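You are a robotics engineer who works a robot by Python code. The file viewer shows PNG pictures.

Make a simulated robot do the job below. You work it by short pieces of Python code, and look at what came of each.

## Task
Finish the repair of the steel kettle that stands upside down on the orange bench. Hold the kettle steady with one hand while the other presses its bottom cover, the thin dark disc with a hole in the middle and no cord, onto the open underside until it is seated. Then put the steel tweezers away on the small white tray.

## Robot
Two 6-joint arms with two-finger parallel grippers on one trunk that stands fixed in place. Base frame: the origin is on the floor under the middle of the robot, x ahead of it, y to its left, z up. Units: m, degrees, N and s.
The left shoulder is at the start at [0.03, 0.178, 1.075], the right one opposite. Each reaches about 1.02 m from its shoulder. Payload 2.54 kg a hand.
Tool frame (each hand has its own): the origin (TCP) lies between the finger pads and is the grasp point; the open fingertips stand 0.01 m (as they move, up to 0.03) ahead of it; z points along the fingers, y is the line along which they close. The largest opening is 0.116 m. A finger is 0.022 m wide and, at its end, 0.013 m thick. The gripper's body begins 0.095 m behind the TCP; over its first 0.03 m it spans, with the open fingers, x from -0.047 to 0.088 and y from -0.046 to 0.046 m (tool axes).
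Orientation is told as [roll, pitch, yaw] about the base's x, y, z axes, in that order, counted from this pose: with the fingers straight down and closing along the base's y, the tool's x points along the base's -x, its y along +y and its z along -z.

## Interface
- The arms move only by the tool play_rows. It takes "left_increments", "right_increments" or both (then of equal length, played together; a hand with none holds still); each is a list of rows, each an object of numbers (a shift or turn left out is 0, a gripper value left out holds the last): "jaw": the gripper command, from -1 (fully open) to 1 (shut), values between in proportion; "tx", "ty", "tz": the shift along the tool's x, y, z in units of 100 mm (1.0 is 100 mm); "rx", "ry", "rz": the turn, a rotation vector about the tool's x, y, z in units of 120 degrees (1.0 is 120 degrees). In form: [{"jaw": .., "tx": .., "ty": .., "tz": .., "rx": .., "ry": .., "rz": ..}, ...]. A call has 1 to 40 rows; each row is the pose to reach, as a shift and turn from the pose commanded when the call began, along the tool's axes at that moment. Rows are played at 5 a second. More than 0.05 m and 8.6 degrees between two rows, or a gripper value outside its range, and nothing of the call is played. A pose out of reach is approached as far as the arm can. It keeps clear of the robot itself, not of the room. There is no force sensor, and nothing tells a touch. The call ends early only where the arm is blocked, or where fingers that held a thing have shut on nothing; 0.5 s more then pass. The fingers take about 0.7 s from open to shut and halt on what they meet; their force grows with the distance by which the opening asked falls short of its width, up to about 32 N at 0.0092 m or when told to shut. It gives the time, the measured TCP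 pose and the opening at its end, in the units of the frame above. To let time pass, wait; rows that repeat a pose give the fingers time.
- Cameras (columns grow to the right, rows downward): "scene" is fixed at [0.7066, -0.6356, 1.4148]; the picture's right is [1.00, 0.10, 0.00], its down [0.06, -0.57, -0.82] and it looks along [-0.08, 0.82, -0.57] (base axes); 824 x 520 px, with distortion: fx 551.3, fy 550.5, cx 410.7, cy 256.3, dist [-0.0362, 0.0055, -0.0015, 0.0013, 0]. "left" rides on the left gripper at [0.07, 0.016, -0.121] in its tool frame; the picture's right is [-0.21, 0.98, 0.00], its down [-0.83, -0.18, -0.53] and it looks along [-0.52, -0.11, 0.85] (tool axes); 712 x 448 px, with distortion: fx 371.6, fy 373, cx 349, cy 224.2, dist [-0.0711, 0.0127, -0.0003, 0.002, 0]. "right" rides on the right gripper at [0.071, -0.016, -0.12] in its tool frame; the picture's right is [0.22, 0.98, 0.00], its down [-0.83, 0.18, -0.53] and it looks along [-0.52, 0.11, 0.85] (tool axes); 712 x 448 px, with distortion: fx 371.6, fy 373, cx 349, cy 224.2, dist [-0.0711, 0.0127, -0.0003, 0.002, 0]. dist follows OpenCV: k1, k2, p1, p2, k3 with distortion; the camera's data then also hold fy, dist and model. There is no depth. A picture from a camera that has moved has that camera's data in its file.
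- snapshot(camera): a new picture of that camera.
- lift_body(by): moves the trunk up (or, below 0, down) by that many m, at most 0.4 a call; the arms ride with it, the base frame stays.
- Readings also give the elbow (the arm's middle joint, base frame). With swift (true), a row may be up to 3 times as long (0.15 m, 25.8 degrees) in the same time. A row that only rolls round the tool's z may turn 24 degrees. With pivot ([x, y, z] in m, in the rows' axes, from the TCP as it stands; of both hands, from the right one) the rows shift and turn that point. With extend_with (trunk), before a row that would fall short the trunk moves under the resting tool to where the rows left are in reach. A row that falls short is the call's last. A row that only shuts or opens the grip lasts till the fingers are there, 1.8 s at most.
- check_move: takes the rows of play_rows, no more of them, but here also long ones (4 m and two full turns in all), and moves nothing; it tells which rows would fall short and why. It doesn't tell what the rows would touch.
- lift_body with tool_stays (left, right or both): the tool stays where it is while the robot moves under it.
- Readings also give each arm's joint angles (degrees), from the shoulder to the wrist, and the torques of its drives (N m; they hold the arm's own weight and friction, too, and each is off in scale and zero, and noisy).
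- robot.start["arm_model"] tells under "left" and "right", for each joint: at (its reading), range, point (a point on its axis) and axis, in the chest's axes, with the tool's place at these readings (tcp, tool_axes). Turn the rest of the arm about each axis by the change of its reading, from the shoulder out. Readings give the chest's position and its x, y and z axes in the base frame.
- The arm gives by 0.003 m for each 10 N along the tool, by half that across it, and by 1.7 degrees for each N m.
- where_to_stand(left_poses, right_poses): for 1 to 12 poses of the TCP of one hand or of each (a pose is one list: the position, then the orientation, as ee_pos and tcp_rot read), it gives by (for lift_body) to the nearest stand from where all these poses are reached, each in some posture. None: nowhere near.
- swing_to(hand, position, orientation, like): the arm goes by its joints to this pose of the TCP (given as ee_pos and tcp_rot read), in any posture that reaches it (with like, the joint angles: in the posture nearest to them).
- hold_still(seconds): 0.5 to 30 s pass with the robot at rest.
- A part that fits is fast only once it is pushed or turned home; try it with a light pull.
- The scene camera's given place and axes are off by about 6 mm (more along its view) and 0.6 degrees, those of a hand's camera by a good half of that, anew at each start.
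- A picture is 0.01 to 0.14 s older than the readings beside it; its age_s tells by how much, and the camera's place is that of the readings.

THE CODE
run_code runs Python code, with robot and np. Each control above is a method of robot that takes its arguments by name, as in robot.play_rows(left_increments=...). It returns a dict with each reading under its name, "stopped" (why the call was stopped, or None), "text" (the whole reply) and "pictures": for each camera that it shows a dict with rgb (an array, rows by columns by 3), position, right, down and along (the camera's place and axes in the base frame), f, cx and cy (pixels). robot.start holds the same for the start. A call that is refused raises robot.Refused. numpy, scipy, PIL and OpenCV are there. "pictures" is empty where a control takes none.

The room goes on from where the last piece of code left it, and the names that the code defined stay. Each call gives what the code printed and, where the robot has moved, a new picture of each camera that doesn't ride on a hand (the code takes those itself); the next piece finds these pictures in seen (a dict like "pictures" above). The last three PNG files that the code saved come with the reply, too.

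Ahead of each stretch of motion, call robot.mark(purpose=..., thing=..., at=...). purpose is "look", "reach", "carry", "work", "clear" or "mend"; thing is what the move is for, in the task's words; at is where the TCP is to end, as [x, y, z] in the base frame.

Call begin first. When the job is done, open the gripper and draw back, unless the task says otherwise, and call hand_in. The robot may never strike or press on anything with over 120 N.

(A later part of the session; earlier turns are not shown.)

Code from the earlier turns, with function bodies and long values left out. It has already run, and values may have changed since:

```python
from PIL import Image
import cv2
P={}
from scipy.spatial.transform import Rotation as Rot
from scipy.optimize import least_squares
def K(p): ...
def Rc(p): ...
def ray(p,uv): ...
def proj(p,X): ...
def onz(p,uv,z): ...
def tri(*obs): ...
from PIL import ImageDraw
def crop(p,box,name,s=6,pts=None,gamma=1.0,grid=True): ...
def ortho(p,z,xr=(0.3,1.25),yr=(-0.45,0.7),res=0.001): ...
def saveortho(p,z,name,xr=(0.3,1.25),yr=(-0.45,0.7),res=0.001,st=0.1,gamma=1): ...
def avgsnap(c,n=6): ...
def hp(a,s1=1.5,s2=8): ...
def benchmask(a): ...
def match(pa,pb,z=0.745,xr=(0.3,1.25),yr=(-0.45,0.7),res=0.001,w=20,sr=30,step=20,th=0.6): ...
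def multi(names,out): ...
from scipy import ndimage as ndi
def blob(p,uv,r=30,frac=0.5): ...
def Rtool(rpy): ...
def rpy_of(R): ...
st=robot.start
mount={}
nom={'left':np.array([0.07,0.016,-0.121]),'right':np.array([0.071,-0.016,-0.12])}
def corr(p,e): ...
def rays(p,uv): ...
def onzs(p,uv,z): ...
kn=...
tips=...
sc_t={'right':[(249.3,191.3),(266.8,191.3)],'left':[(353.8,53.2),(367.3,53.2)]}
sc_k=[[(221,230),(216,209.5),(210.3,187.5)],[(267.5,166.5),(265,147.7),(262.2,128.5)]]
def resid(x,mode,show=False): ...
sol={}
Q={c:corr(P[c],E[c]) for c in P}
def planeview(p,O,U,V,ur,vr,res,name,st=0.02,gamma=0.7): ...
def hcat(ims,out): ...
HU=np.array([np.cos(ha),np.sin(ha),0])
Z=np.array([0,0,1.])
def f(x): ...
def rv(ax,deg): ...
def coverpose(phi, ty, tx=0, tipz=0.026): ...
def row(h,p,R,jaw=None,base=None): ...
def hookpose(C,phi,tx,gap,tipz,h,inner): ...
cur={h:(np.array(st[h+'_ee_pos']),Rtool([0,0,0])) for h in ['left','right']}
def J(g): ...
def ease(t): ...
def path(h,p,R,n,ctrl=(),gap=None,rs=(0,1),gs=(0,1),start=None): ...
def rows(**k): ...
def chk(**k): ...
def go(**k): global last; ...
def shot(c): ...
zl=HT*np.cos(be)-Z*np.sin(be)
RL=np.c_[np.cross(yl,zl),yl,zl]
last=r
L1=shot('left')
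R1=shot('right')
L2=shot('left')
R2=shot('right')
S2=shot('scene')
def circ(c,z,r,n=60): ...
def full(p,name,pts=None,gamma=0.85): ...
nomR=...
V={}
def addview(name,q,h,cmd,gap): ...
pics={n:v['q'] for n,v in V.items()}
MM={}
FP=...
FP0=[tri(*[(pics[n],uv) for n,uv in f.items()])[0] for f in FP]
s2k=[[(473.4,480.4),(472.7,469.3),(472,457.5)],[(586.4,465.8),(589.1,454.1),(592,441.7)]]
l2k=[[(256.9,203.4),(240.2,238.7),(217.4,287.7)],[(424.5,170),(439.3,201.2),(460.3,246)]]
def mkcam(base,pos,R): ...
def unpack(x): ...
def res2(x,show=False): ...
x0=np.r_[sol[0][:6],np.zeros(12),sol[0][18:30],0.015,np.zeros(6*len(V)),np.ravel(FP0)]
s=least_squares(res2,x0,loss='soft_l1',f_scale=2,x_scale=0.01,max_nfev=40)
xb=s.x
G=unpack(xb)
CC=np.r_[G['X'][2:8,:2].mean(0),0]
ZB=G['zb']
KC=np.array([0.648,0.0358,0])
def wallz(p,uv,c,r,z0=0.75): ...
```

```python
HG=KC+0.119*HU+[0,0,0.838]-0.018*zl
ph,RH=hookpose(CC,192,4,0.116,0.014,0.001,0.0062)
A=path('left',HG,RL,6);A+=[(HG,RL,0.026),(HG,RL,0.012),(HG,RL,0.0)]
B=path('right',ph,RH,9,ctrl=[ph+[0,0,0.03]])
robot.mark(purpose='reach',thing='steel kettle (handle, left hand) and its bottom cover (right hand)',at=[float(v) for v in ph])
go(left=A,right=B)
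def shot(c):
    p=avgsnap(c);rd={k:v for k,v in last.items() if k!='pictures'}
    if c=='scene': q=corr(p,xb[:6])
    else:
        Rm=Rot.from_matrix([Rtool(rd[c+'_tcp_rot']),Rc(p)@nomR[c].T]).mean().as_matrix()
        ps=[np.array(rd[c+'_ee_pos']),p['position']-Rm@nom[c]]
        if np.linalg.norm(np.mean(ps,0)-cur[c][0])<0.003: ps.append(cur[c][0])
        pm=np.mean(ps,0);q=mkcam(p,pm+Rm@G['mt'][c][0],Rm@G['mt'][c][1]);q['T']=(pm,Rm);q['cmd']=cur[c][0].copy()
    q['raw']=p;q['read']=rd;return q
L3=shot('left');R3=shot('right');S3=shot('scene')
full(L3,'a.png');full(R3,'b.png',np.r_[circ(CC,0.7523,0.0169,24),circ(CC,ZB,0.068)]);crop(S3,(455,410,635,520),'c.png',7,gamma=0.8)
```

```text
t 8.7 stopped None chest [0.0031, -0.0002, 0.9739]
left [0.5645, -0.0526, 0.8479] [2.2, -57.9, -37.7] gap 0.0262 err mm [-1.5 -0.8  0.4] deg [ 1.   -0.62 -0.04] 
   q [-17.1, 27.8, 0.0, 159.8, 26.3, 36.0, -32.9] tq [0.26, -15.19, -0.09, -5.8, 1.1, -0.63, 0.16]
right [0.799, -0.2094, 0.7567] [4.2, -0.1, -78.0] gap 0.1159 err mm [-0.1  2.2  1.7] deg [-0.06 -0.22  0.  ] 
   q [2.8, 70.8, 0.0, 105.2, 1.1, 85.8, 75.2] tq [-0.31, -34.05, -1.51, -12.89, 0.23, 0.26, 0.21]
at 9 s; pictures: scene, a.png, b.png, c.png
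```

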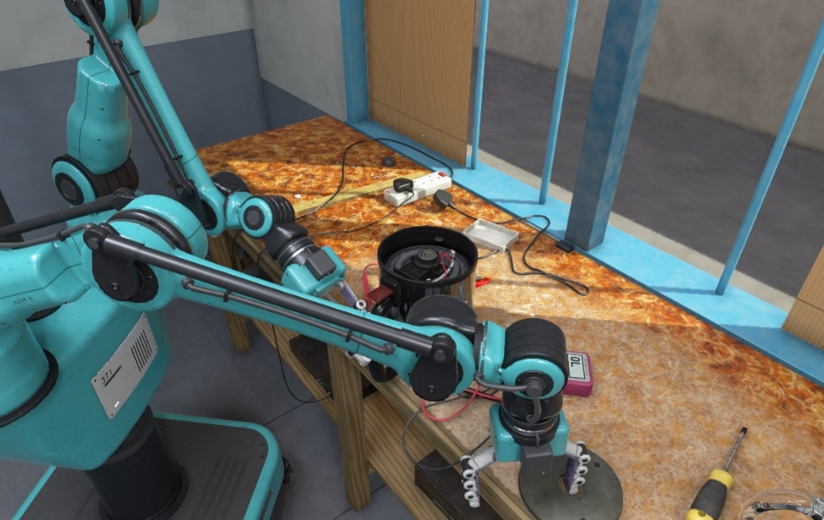

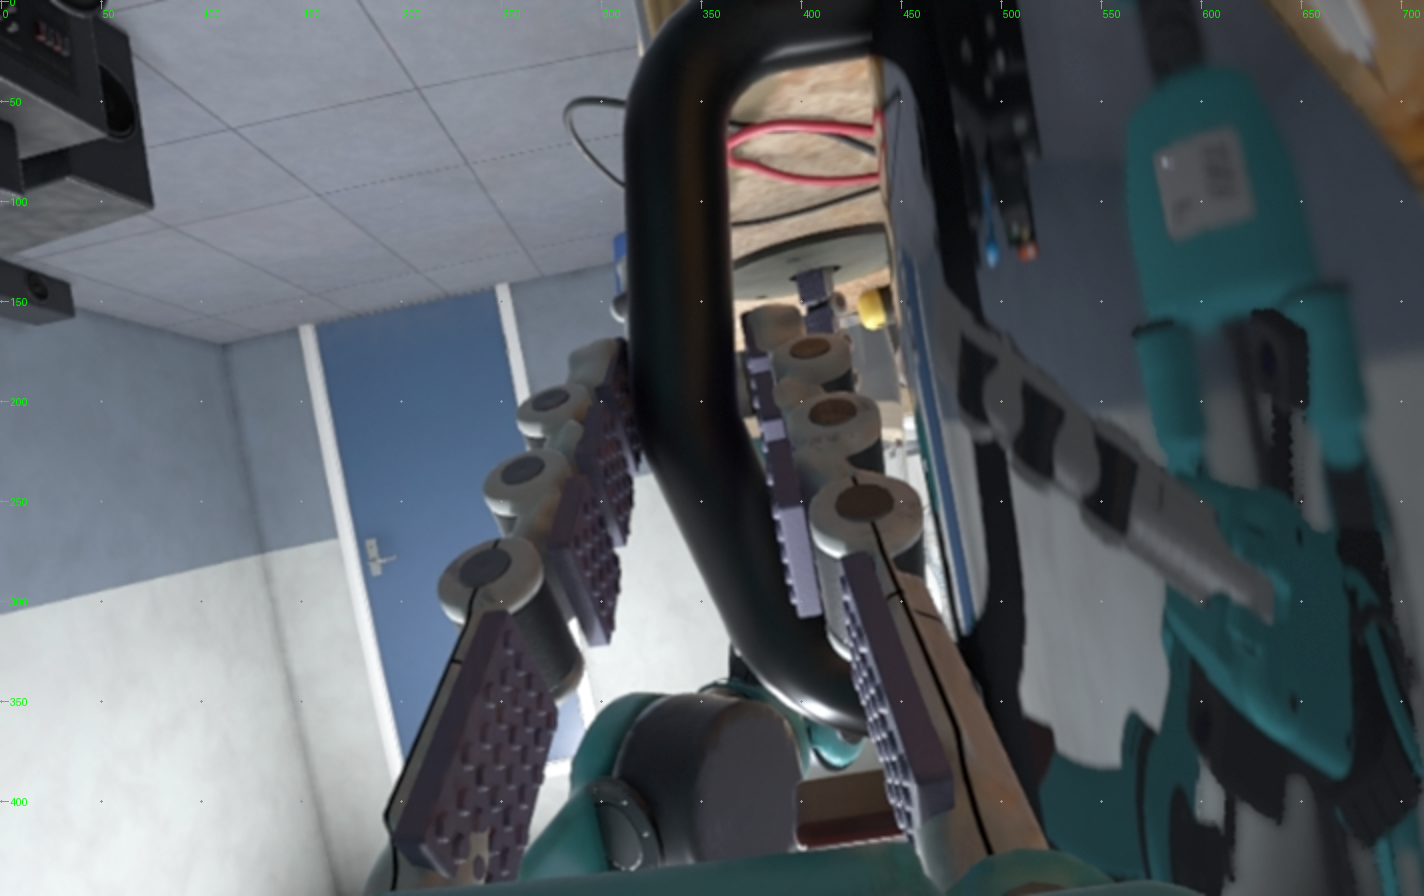

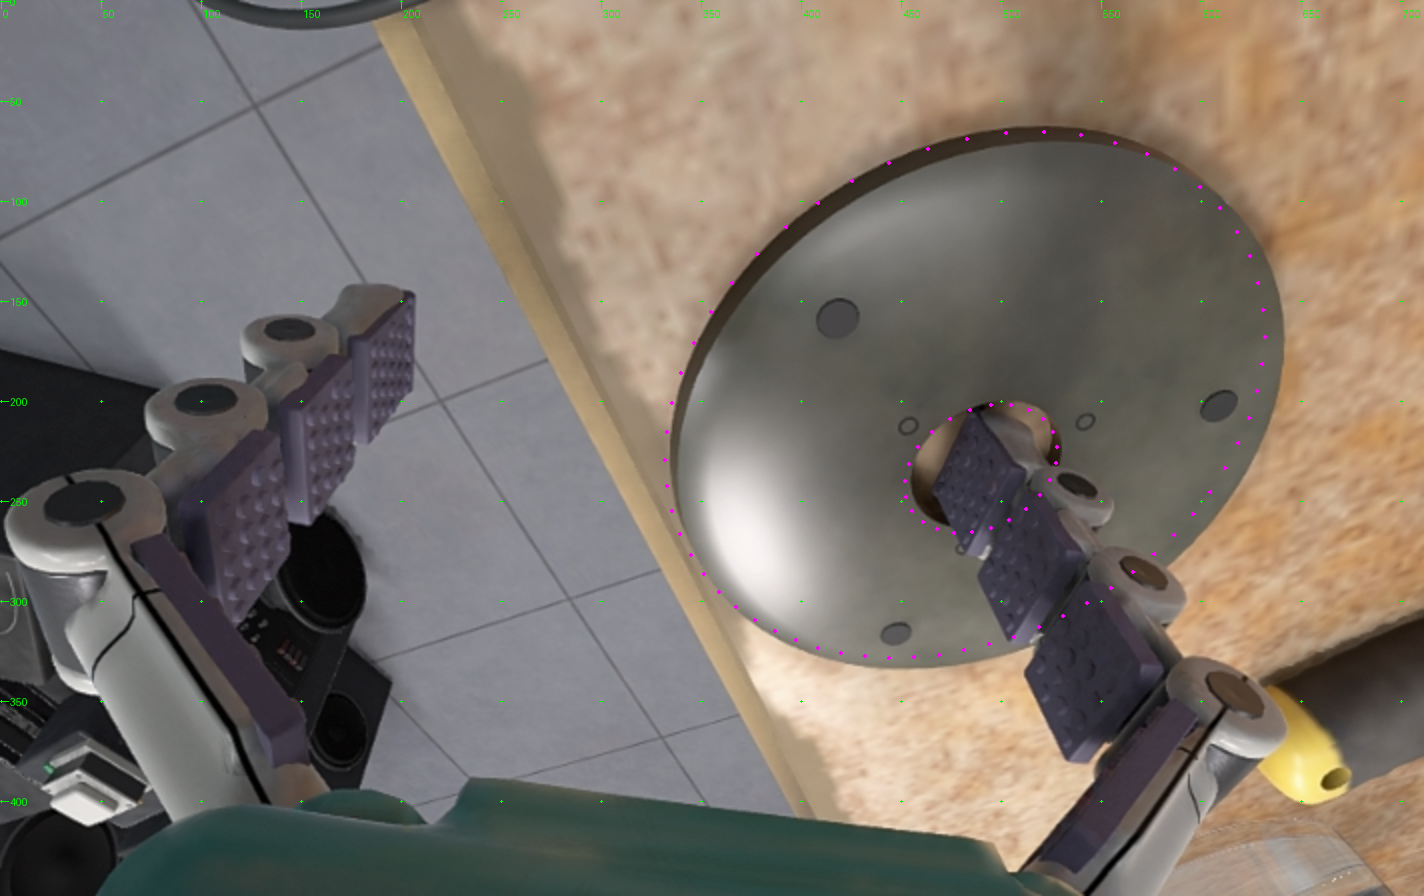

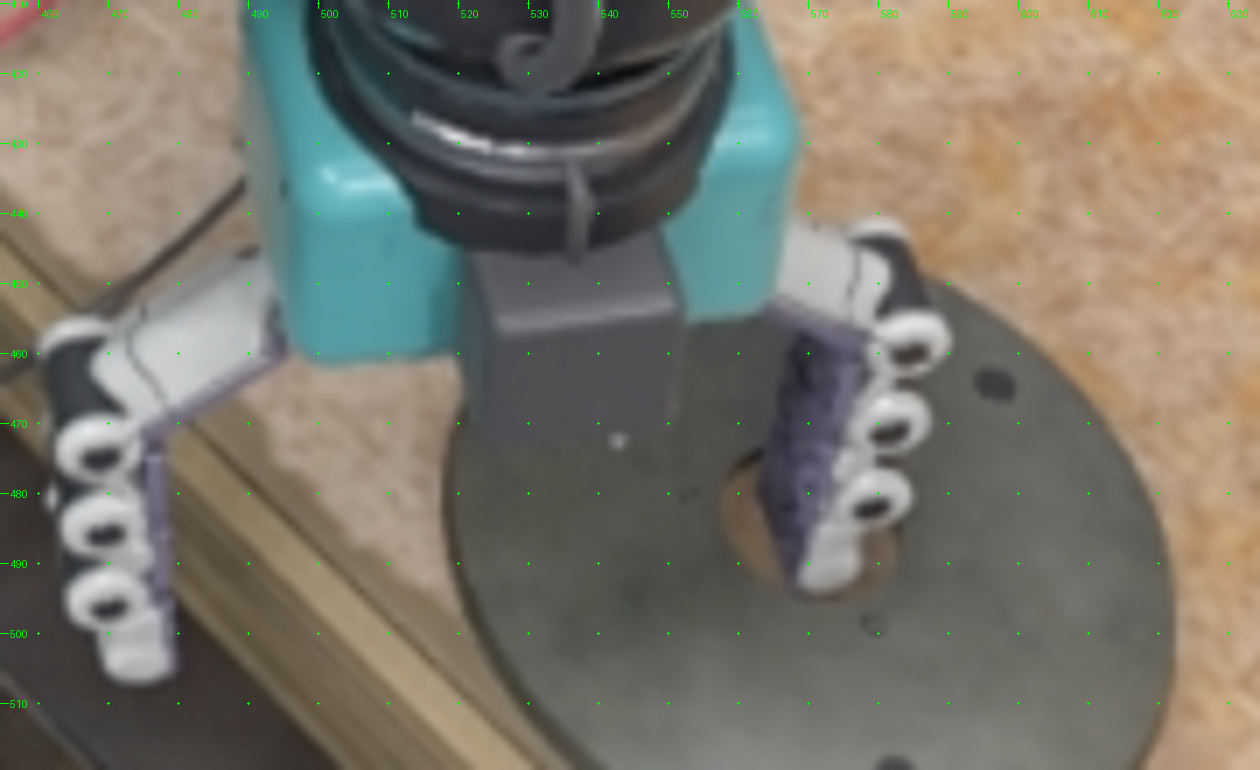

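```python
def shift(a,b,box,sr=6):
    x0,y0,x1,y1=box;ga=hp(a['rgb'],.7,10);gb=hp(b['rgb'],.7,10)
    c=cv2.matchTemplate(gb[y0-sr:y1+sr,x0-sr:x1+sr],ga[y0:y1,x0:x1],cv2.TM_CCOEFF_NORMED);_,m,_,(u,v)=cv2.minMaxLoc(c)
    if u in (0,2*sr) or v in (0,2*sr): return u-sr,v-sr,m
    return round(u-sr+(c[v,u-1]-c[v,u+1])/2/(c[v,u-1]-2*m+c[v,u+1]),2),round(v-sr+(c[v-1,u]-c[v+1,u])/2/(c[v-1,u]-2*m+c[v+1,u]),2),round(m,2)
for n,b in [('coupler',(415,245,440,265)),('term',(440,245,460,270)),('switch',(366,283,395,298)),('lug',(430,232,448,245))]: print(n,shift(P['scene'],S3,b))
def knuck(q,c,uvs,d=10):
    o=[]
    for u,v in uvs:
        g=q['rgb'][...,1].astype(float);sub=g[v-20:v+20,u-20:u+20];th=sub[18:23,18:23].mean()+d
        lab,n=ndi.label(ndi.binary_opening(sub<th,iterations=2));yy,xx=np.nonzero(lab==lab[20,20]);uv=(xx.mean()+u-20,yy.mean()+v-20)
        cam=mkcam(q,*G['mt'][c]);oo,dd=ray(cam,uv);o.append(np.r_[oo+dd*(0.012-oo[0])/dd[0],len(xx)])
    return np.array(o).round(4)
np.set_printoptions(suppress=True)
print(knuck(L3,'left',[(275,199),(260,234),(242,283),(404,173),(415,205),(431,250)]))
print(knuck(L2,'left',[(256,203),(239,239),(217,286),(425,170),(440,201),(460,246)]));print(G['kk'].round(4))
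# the line along the proximal link
for q,uvs in [(L0:=Q['left'],[(654,279),(628,320),(590,380),(558,436)]),(L2,[(463,255),(480,335),(502,422)]),(L3,[(436,262),(452,320),(480,422)])]:
    cam=mkcam(q,*G['mt']['left']);print([(lambda o,d:(o+d*(0.0115-o[0])/d[0]).round(4)[1:])(*ray(cam,uv)) for uv in uvs])
```

```text
coupler (np.float32(-0.9), np.float32(0.52), 0.96)
term (np.float32(-0.74), np.float32(0.38), 0.96)
switch (np.float32(-0.81), np.float32(0.55), 0.97)
lug (np.float32(-1.02), np.float32(0.34), 0.96)
[[  0.012   -0.0254   0.0072 138.    ]
 [  0.012   -0.0259  -0.0169 201.    ]
 [  0.012   -0.0265  -0.041  370.    ]
 [  0.012    0.0252   0.0073 153.    ]
 [  0.012    0.0258  -0.0167 234.    ]
 [  0.012    0.0264  -0.0407 414.    ]]
[[  0.012   -0.0328   0.0071 129.    ]
 [  0.012   -0.0334  -0.0169 209.    ]
 [  0.012   -0.0339  -0.041  353.    ]
 [  0.012    0.0326   0.0074 145.    ]
 [  0.012    0.0332  -0.0166 235.    ]
 [  0.012    0.0338  -0.0409 431.    ]]
[[ 0.012   0.0707 -0.0121]
 [ 0.012   0.0712 -0.0362]
 [ 0.0119  0.0718 -0.0603]]
[array([ 0.069 , -0.0625]), array([ 0.0582, -0.0715]), array([ 0.0456, -0.0822]), array([ 0.0367, -0.0904])]
[array([ 0.0337, -0.044 ]), array([ 0.0308, -0.0693]), array([ 0.0293, -0.087 ])]
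[array([ 0.0267, -0.0449]), array([ 0.0263, -0.0644]), array([ 0.026 , -0.0866])]
at 9 s; pictures: none, as the robot has not moved
```

```python
def tipz(g): L_,y0=0.0567,0.029;return 0.014+np.sqrt(L_**2-(g/2+0.0138-y0)**2)-np.sqrt(L_**2-(0.0718-y0)**2)
u=np.array([np.cos(np.radians(192)),np.sin(np.radians(192)),0])
gaps=[0.112,0.108,0.104,0.099,0.093,0.086,0.078,0.069,0.060]
B=[]
for k,g in enumerate(gaps):
    e=ease((k+1)/len(gaps))
    p,R=hookpose(CC,192,4*(1-e),g,tipz(g),0.0005,0.0062+(0.116-g)/2+0.013*e);B.append((p,R,g))
pg=p+[0,0,tipz(0.054)-tipz(0.06)];RG=R
B+=[(pg,RG,0.051),(pg,RG,0.042),(pg,RG,0.03)]
print(pg);chk(right=B)
robot.mark(purpose='reach',thing='bottom cover',at=[float(v) for v in pg])
go(right=B)
L4=shot('left');R4=shot('right');S4=shot('scene')
crop(L4,(280,60,480,200),'a.png',6);full(R4,'b.png');crop(S4,(435,400,615,520),'c.png',7,gamma=0.8)
```

```text
[ 0.78719181 -0.21412402  0.77682411]
every row is in reach
t 11.4 stopped None chest [0.0028, 0.0, 0.9739]
left [0.5642, -0.0525, 0.8479] [2.4, -58.1, -37.8] gap 0.0262 err mm [-1.8 -0.7  0.4] deg [ 0.96 -0.84  0.04] 
   q [-17.1, 27.9, 0.0, 159.9, 26.4, 36.0, -33.1] tq [0.62, -14.46, -0.44, -5.87, 1.17, -0.73, 0.3]
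right [0.7872, -0.2148, 0.7786] [0.2, 0.1, -77.8] gap 0.0552 err mm [ 0.  -0.7  1.8] deg [ 0.14 -0.17  0.2 ] 
   q [2.9, 70.6, 0.0, 101.6, 0.2, 89.6, 74.8] tq [0.04, -33.06, -1.63, -12.03, -0.13, 0.6, 0.2]
at 11 s; pictures: scene, a.png, b.png, c.png
```

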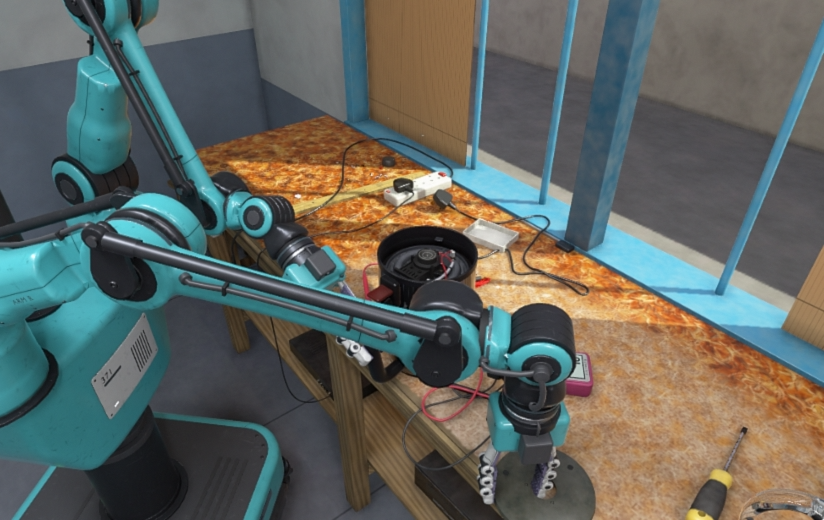

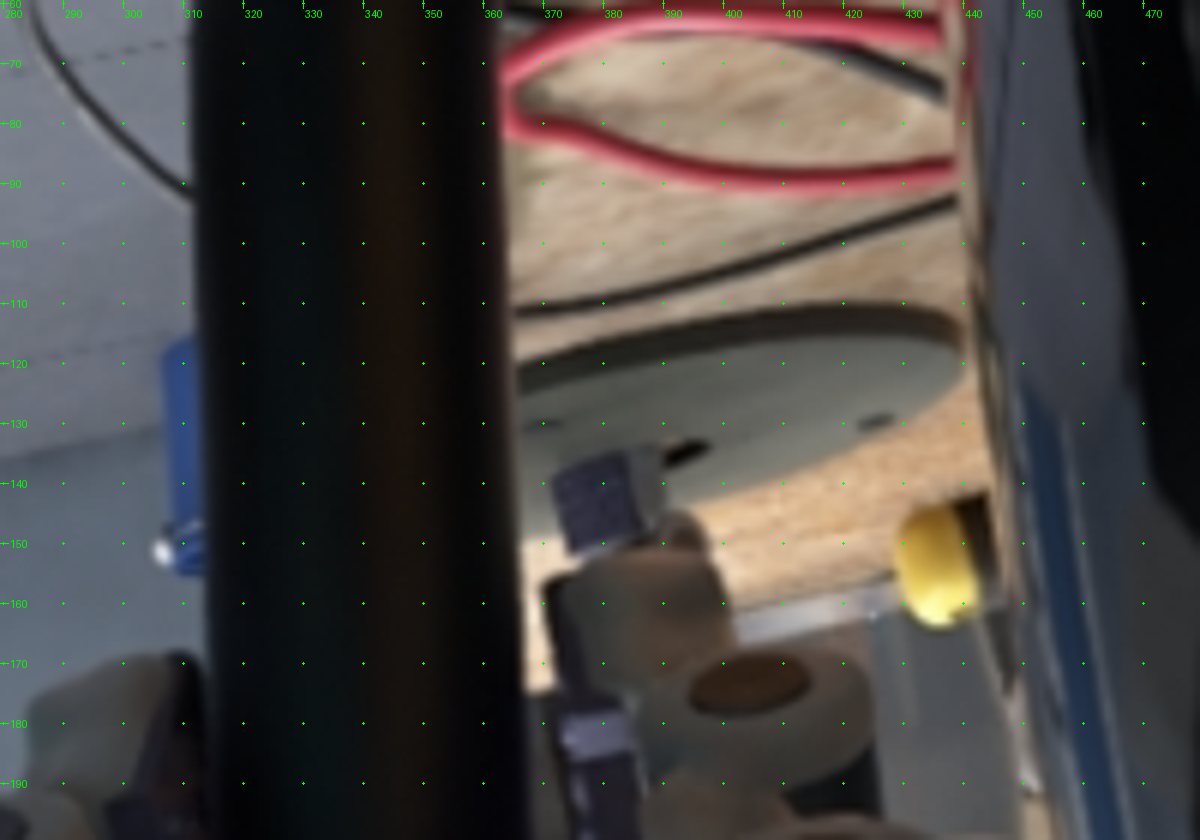

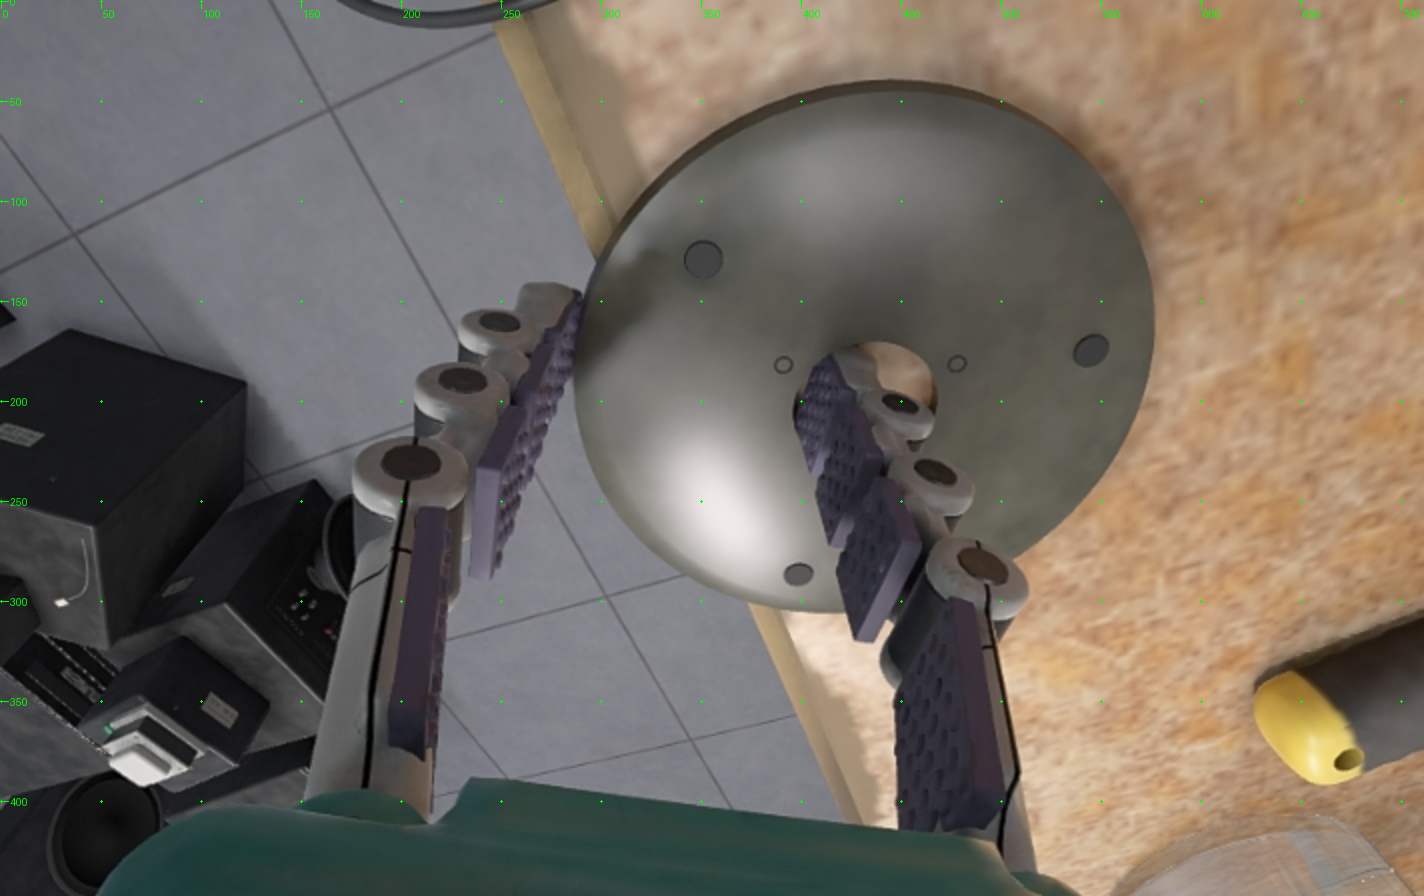

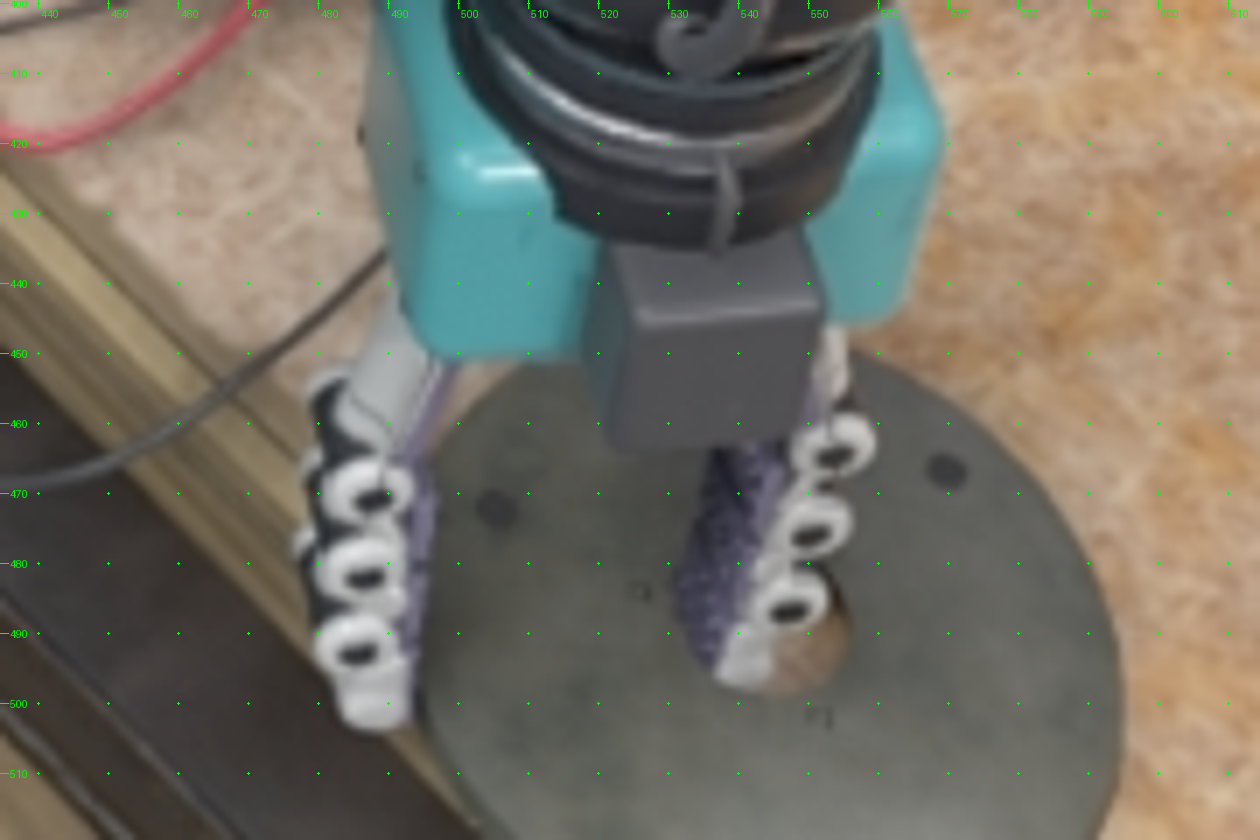

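```python
DOT=G['X'][2:8]-np.r_[CC[:2],0.7524];DOT[:,2]=0
def dotc(q,uv,r=15):
    g=q['rgb'][...,1].astype(float);u,v=int(round(uv[0])),int(round(uv[1]));sub=g[v-r:v+r+1,u-r:u+r+1]
    yy,xx=np.mgrid[-r:r+1,-r:r+1];ring=np.maximum(abs(xx),abs(yy))>=r-1
    co=np.linalg.lstsq(np.c_[xx[ring],yy[ring],np.ones(ring.sum())],sub[ring],rcond=None)[0];bg=co[0]*xx+co[1]*yy+co[2]
    lab,n=ndi.label(ndi.binary_opening(sub<(bg+sub[r-1:r+2,r-1:r+2].mean())/2));m=lab==lab[r,r]
    return np.array([xx[m].mean()+u,yy[m].mean()+v])
def coverfit(obs,x0):
    f=lambda x:np.concatenate([(proj(cam,Rot.from_rotvec(x[3:]).apply(DOT[i])+x[:3])[0]-uv)*w for cam,i,uv,w in obs])
    s=least_squares(f,x0,x_scale=.01);print('cover top centre',s.x[:3].round(4),'rot',np.degrees(s.x[3:]).round(2),'res',s.fun.round(1));return s.x
d4=[dotc(R4,uv) for uv in [(351,129),(545,175),(399,287)]];print(d4)
ob=[(R4,i,d4[i],1) for i in range(3)]+[(R4,3,(391.5,182),.5),(R4,4,(478.3,181.3),.5)]
c4=coverfit(ob,np.r_[0.826,-0.206,0.753,0,0,0])
coverfit(ob+[(S4,0,(505.5,472.3),1),(S4,1,(569.8,467),1)],c4)
print('T',R4['T'][0],'in tool',R4['T'][1].T@(c4[:3]-R4['T'][0]))
print(knuck(R4,'right',[(249,160),(231,189),(205,231),(450,202),(467,236),(491,283)],20))
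```

```text
[array([350.89795918, 129.65014577]), array([544.88888889, 174.73662551]), array([398.86428571, 286.67857143])]
cover top centre [ 0.8269 -0.2062  0.7527] rot [0.29 0.75 1.35] res [ 0.1 -0.   0.  -0.1  0.  -0.  -0.3  0.1 -0.   0.2]
cover top centre [ 0.8269 -0.2063  0.7523] rot [0.21 0.37 1.43] res [ 0.  -0.1 -0.1 -0.   0.1 -0.  -0.4 -0.  -0.1  0.2  0.3 -0.1  0.3 -0.2]
T [ 0.78750151 -0.21501574  0.77771   ] in tool [0.0002191  0.04023502 0.02519456]
[[  0.012   -0.04     0.0064 161.    ]
 [  0.012   -0.0405  -0.0178 249.    ]
 [  0.012   -0.041   -0.0418 429.    ]
 [  0.012    0.0397   0.0067 119.    ]
 [  0.012    0.0403  -0.0174 183.    ]
 [  0.012    0.041   -0.0415 326.    ]]
at 11 s; pictures: none, as the robot has not moved
```

```python
KT=np.array([0.6466,0.0346,0.949])
pa=KT+0.040*u+[0,0,0.0325+0.022]
B=path('right',pa,RG,18,ctrl=[pg+[0,0,0.2],[0.74,-0.16,1.10],pa+[0,0,0.07]])
for b,_,_ in B:
    c=b-0.04*u;print(b.round(3),round(np.linalg.norm((c-KT)[:2]),3),round(b[2]-0.033-0.949,3))
chk(right=B)
robot.mark(purpose='carry',thing='bottom cover',at=[float(v) for v in pa-[0,0,0.021]])
if 'every row' in robot.check_move(**rows(right=B))['text']:
    go(right=B)
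    L5=shot('left');R5=shot('right');S5=shot('scene')
    full(R5,'b.png',circ(KT,.949,.075));crop(S5,(345,150,505,390),'c.png',5,proj(S5,circ(KT,.949,.075)),gamma=0.7)
```

```text
[ 0.787 -0.214  0.781] 0.3 -0.201
[ 0.787 -0.214  0.794] 0.3 -0.188
[ 0.787 -0.213  0.814] 0.299 -0.168
[ 0.785 -0.212  0.841] 0.297 -0.141
[ 0.782 -0.208  0.872] 0.292 -0.11
[ 0.777 -0.202  0.907] 0.284 -0.075
[ 0.768 -0.191  0.943] 0.27 -0.039
[ 0.756 -0.174  0.979] 0.249 -0.003
[ 0.738 -0.152  1.01 ] 0.221 0.028
[ 0.717 -0.124  1.033] 0.186 0.051
[ 0.694 -0.093  1.048] 0.148 0.066
[ 0.672 -0.062  1.054] 0.109 0.072
[ 0.651 -0.033  1.053] 0.074 0.071
[ 0.632 -0.009  1.046] 0.043 0.064
[0.619 0.011 1.034] 0.019 0.052
[0.61  0.022 1.02 ] 0.005 0.038
[0.608 0.026 1.008] 0.0 0.026
[0.607 0.026 1.004] 0.0 0.022
every row is in reach
t 15.6 stopped None chest [0.0034, -0.0005, 0.9734]
left [0.5643, -0.0526, 0.848] [2.3, -58.0, -37.9] gap 0.0262 err mm [-1.7 -0.8  0.5] deg [ 0.98 -0.73 -0.15] 
   q [-17.1, 27.9, 0.0, 159.8, 26.2, 36.0, -32.9] tq [2.11, -14.96, 0.47, -5.54, 0.82, -0.74, 0.23]
right [0.6066, 0.028, 1.0056] [-0.1, 0.2, -77.7] gap 0.0552 err mm [-0.9  1.7  2.1] deg [0.17 0.14 0.3 ] 
   q [-19.7, 31.4, 0.0, 94.2, 0.1, 89.9, 97.5] tq [-0.28, -25.44, -1.7, -12.95, 0.19, 0.32, 0.18]
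at 16 s; pictures: scene, b.png, c.png
```

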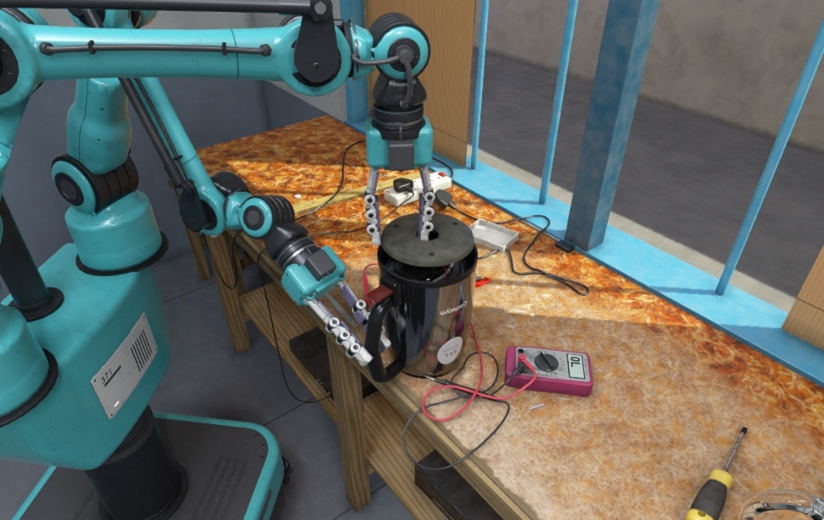

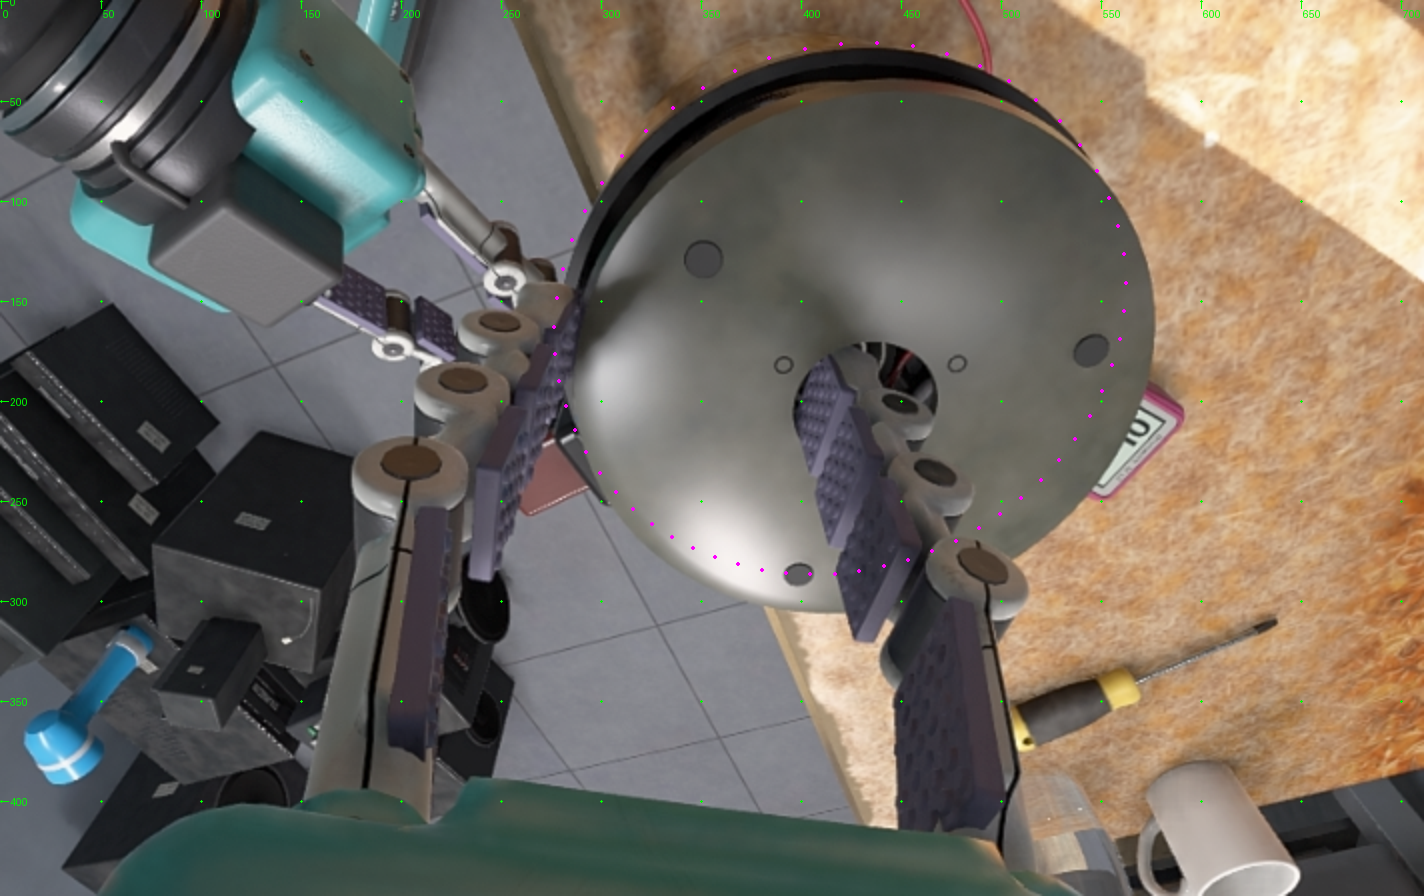

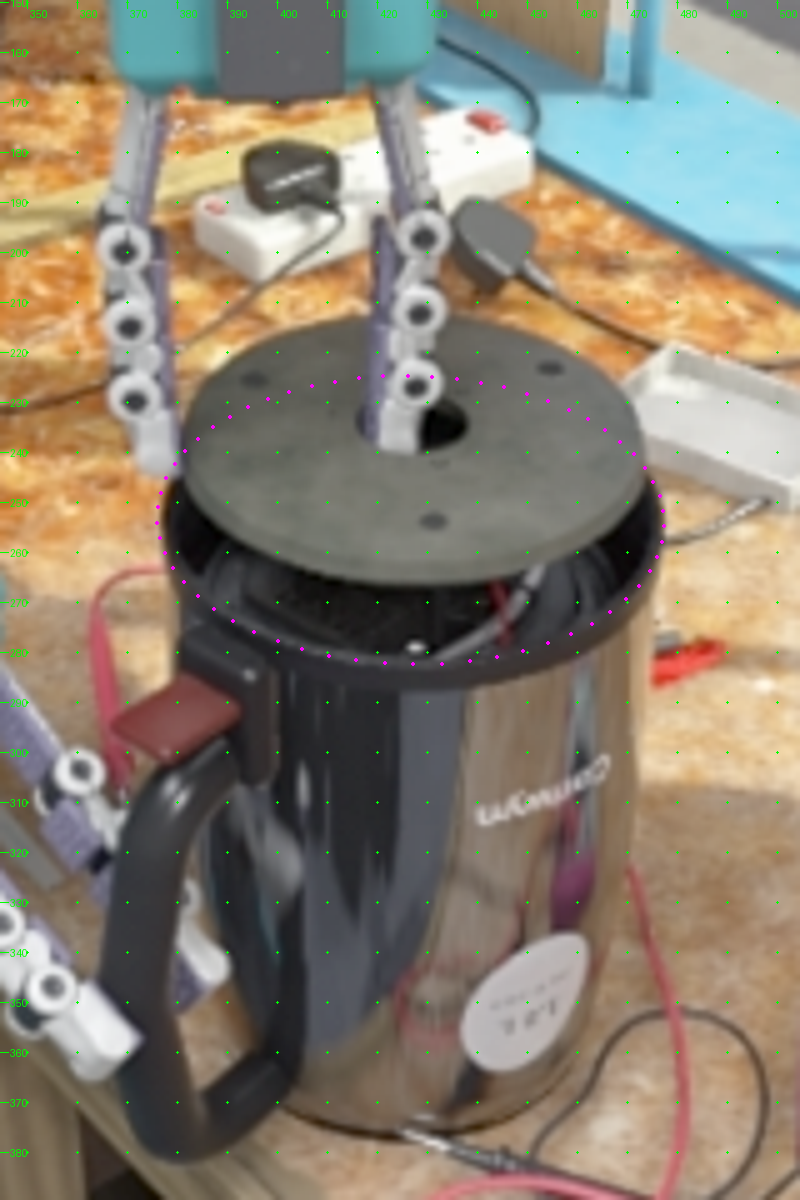

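```python
d5=[dotc(R5,uv) for uv in d4]
ob=[(R5,i,d5[i],1) for i in range(3)]+[(R5,3,(391.5,182),.5),(R5,4,(478.3,181.3),.5)]
c5=coverfit(ob,np.r_[KT+[0,0,.03],0,0,0]);print(R5['T'][0],cur['right'][0])
sd=[(395.4,225.4),(454.7,223.3),(431.2,253.8)]
print([tri((R5,d5[i]),(S5,sd[i])) for i in range(3)])
print('label',shift(P['scene'],S5,(435,335,465,365)))
def polar(p,c,z,rr=(0.06,0.085),gamma=0.55):
    a=np.radians(np.arange(0,360,0.25));rs=np.arange(rr[1],rr[0],-0.0001);RR,AA=np.meshgrid(rs,a,indexing='ij')
    uv=proj(p,np.c_[c[0]+(RR*np.cos(AA)).ravel(),c[1]+(RR*np.sin(AA)).ravel(),np.full(RR.size,z)]).reshape(*RR.shape,2).astype(np.float32)
    im=Image.fromarray(((cv2.remap(p['rgb'],uv[...,0],uv[...,1],cv2.INTER_CUBIC)/255.)**gamma*255).astype(np.uint8));d=ImageDraw.Draw(im)
    for r_ in np.arange(rr[0],rr[1],0.005):
        Y=(rr[1]-r_)/0.0001;d.text((2,Y-10),f'{r_:.3f}',fill=(0,255,0))
        for A_ in range(0,360,5): d.point((A_*4,Y),fill=(0,255,0));d.point((A_*4+1,Y),fill=(0,255,0))
    for A_ in range(0,360,30): d.text((A_*4,2),str(A_),fill=(255,0,255))
    return im
def vcat(ims,out):
    o=Image.new('RGB',(max(i.width for i in ims),sum(i.height for i in ims)));y=0
    for i in ims:o.paste(i,(0,y));y+=i.height
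    o.save(out)
vcat([polar(R5,KT,.949),polar(S5,KT,.949),polar(S4,KT,.949),polar(G['R0'],KC,.949),polar(G['L0'],KC,.949)],'a.png')
```

```text
cover top centre [0.6472 0.0365 0.979 ] rot [0.12 0.99 1.23] res [ 0.   0.   0.  -0.  -0.   0.  -0.2 -0.1  0.1  0.1]
[0.60784569 0.0276118  1.0043995 ] [0.6074741  0.02628353 1.0035    ]
[(array([0.5982, 0.0525, 0.9798]), [0.0003, 0.0003]), (array([0.6852, 0.0707, 0.9787]), [0.0001, 0.0001]), (array([ 0.6574, -0.0137,  0.979 ]), [0.0003, 0.0003])]
label (np.float32(-0.95), np.float32(0.67), 0.99)
at 16 s; pictures: a.png
```

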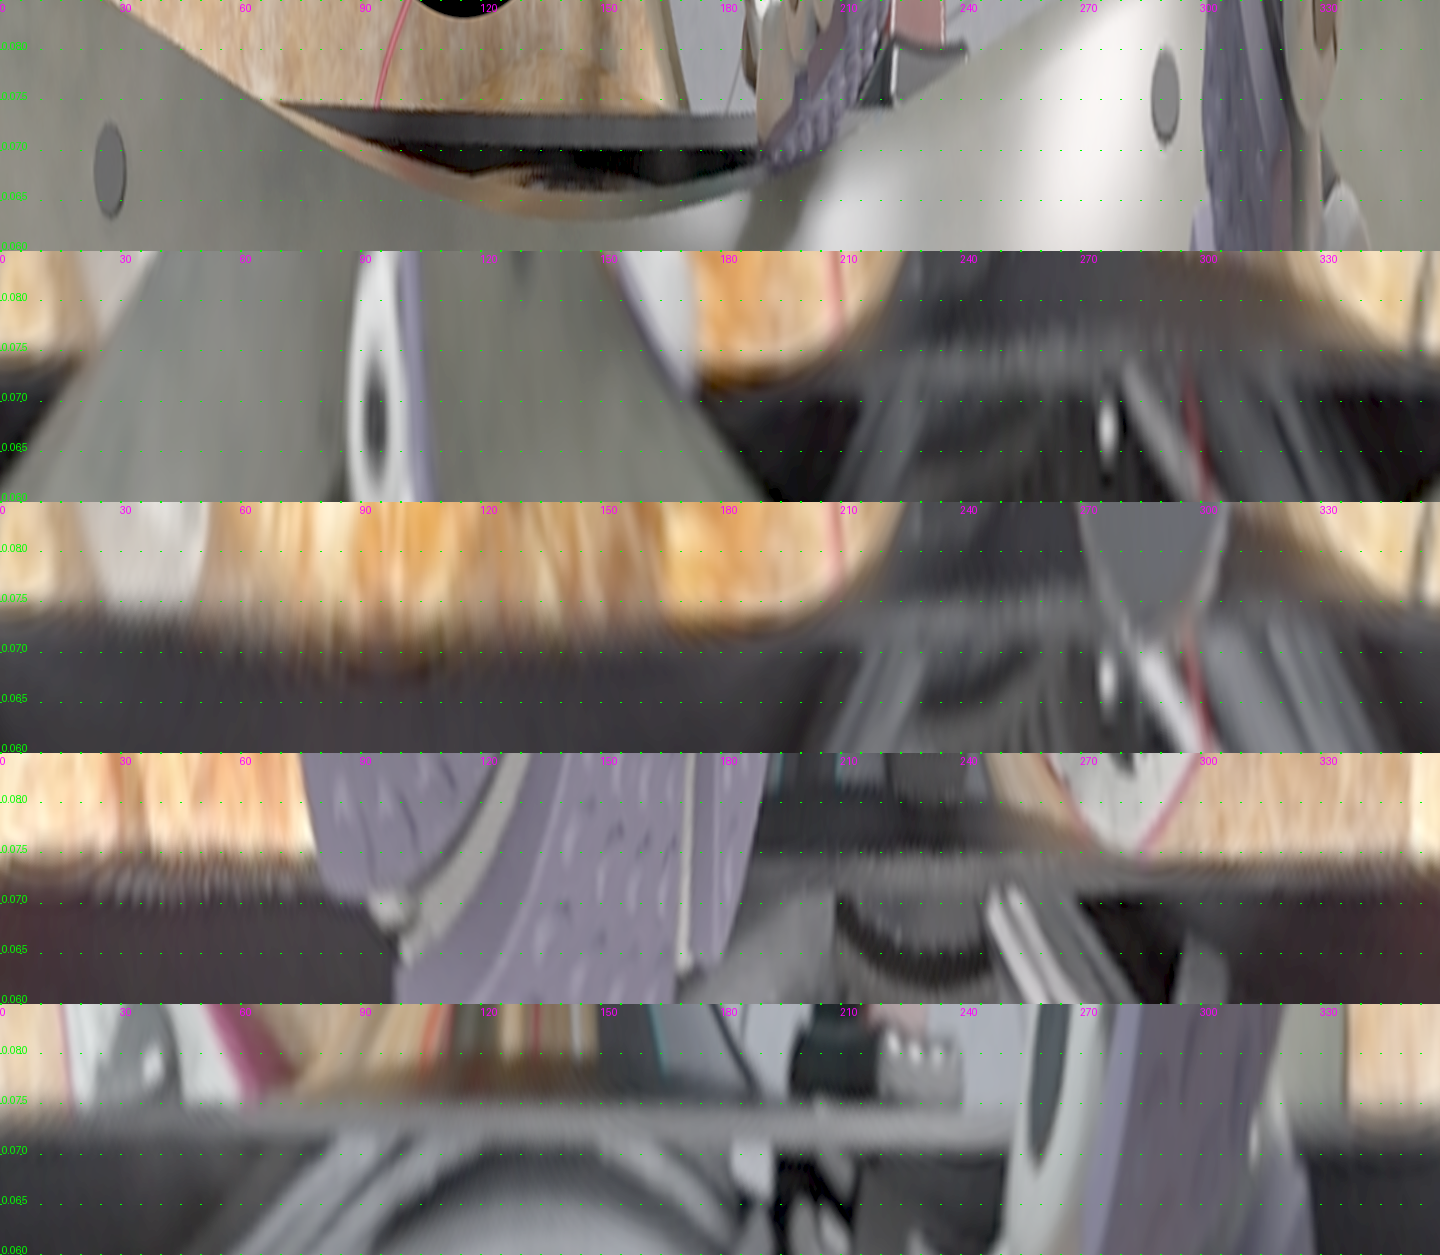

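```python
KT=np.array([0.647,0.0345,0.948])
pb=pa+[-0.0001,-0.002,-0.0235]
go(right=path('right',pb,RG,5,ctrl=[pb+[0,0,0.015]]))
R6=shot('right');S6=shot('scene')
d6=[dotc(R6,uv) for uv in d5];print(d6)
c6=coverfit([(R6,i,d6[i],1) for i in range(3)],np.r_[KT+[0,0,.008],0,0,0])
full(R6,'b.png');crop(S6,(355,190,495,310),'c.png',8,gamma=0.7)
vcat([polar(R6,KT,.948),polar(S6,KT,.948)],'a.png')
```

```text
t 17.0 stopped None chest [0.0032, -0.0005, 0.9735]
left [0.5643, -0.0526, 0.848] [2.5, -58.1, -37.8] gap 0.0262 err mm [-1.7 -0.8  0.5] deg [ 1.   -0.87  0.12] 
   q [-17.1, 28.0, 0.0, 159.9, 26.2, 36.0, -33.0] tq [1.4, -14.47, -0.35, -6.22, 1.08, -0.65, 0.33]
right [0.6073, 0.0241, 0.9846] [-0.2, 0.1, -77.7] gap 0.0552 err mm [-0.1 -0.2  4.6] deg [0.06 0.22 0.3 ] 
   q [-19.4, 31.8, 0.0, 97.9, 0.0, 90.1, 97.1] tq [-1.37, -24.49, -1.76, -10.89, 0.52, 0.95, 0.16]
[array([351.4556962 , 129.10443038]), array([545.08298755, 174.69294606]), array([398.91489362, 286.68794326])]
cover top centre [0.6477 0.0322 0.9588] rot [0.01 1.01 1.25] res [-0. -0. -0. -0.  0.  0.]
at 17 s; pictures: scene, b.png, c.png, a.png
```

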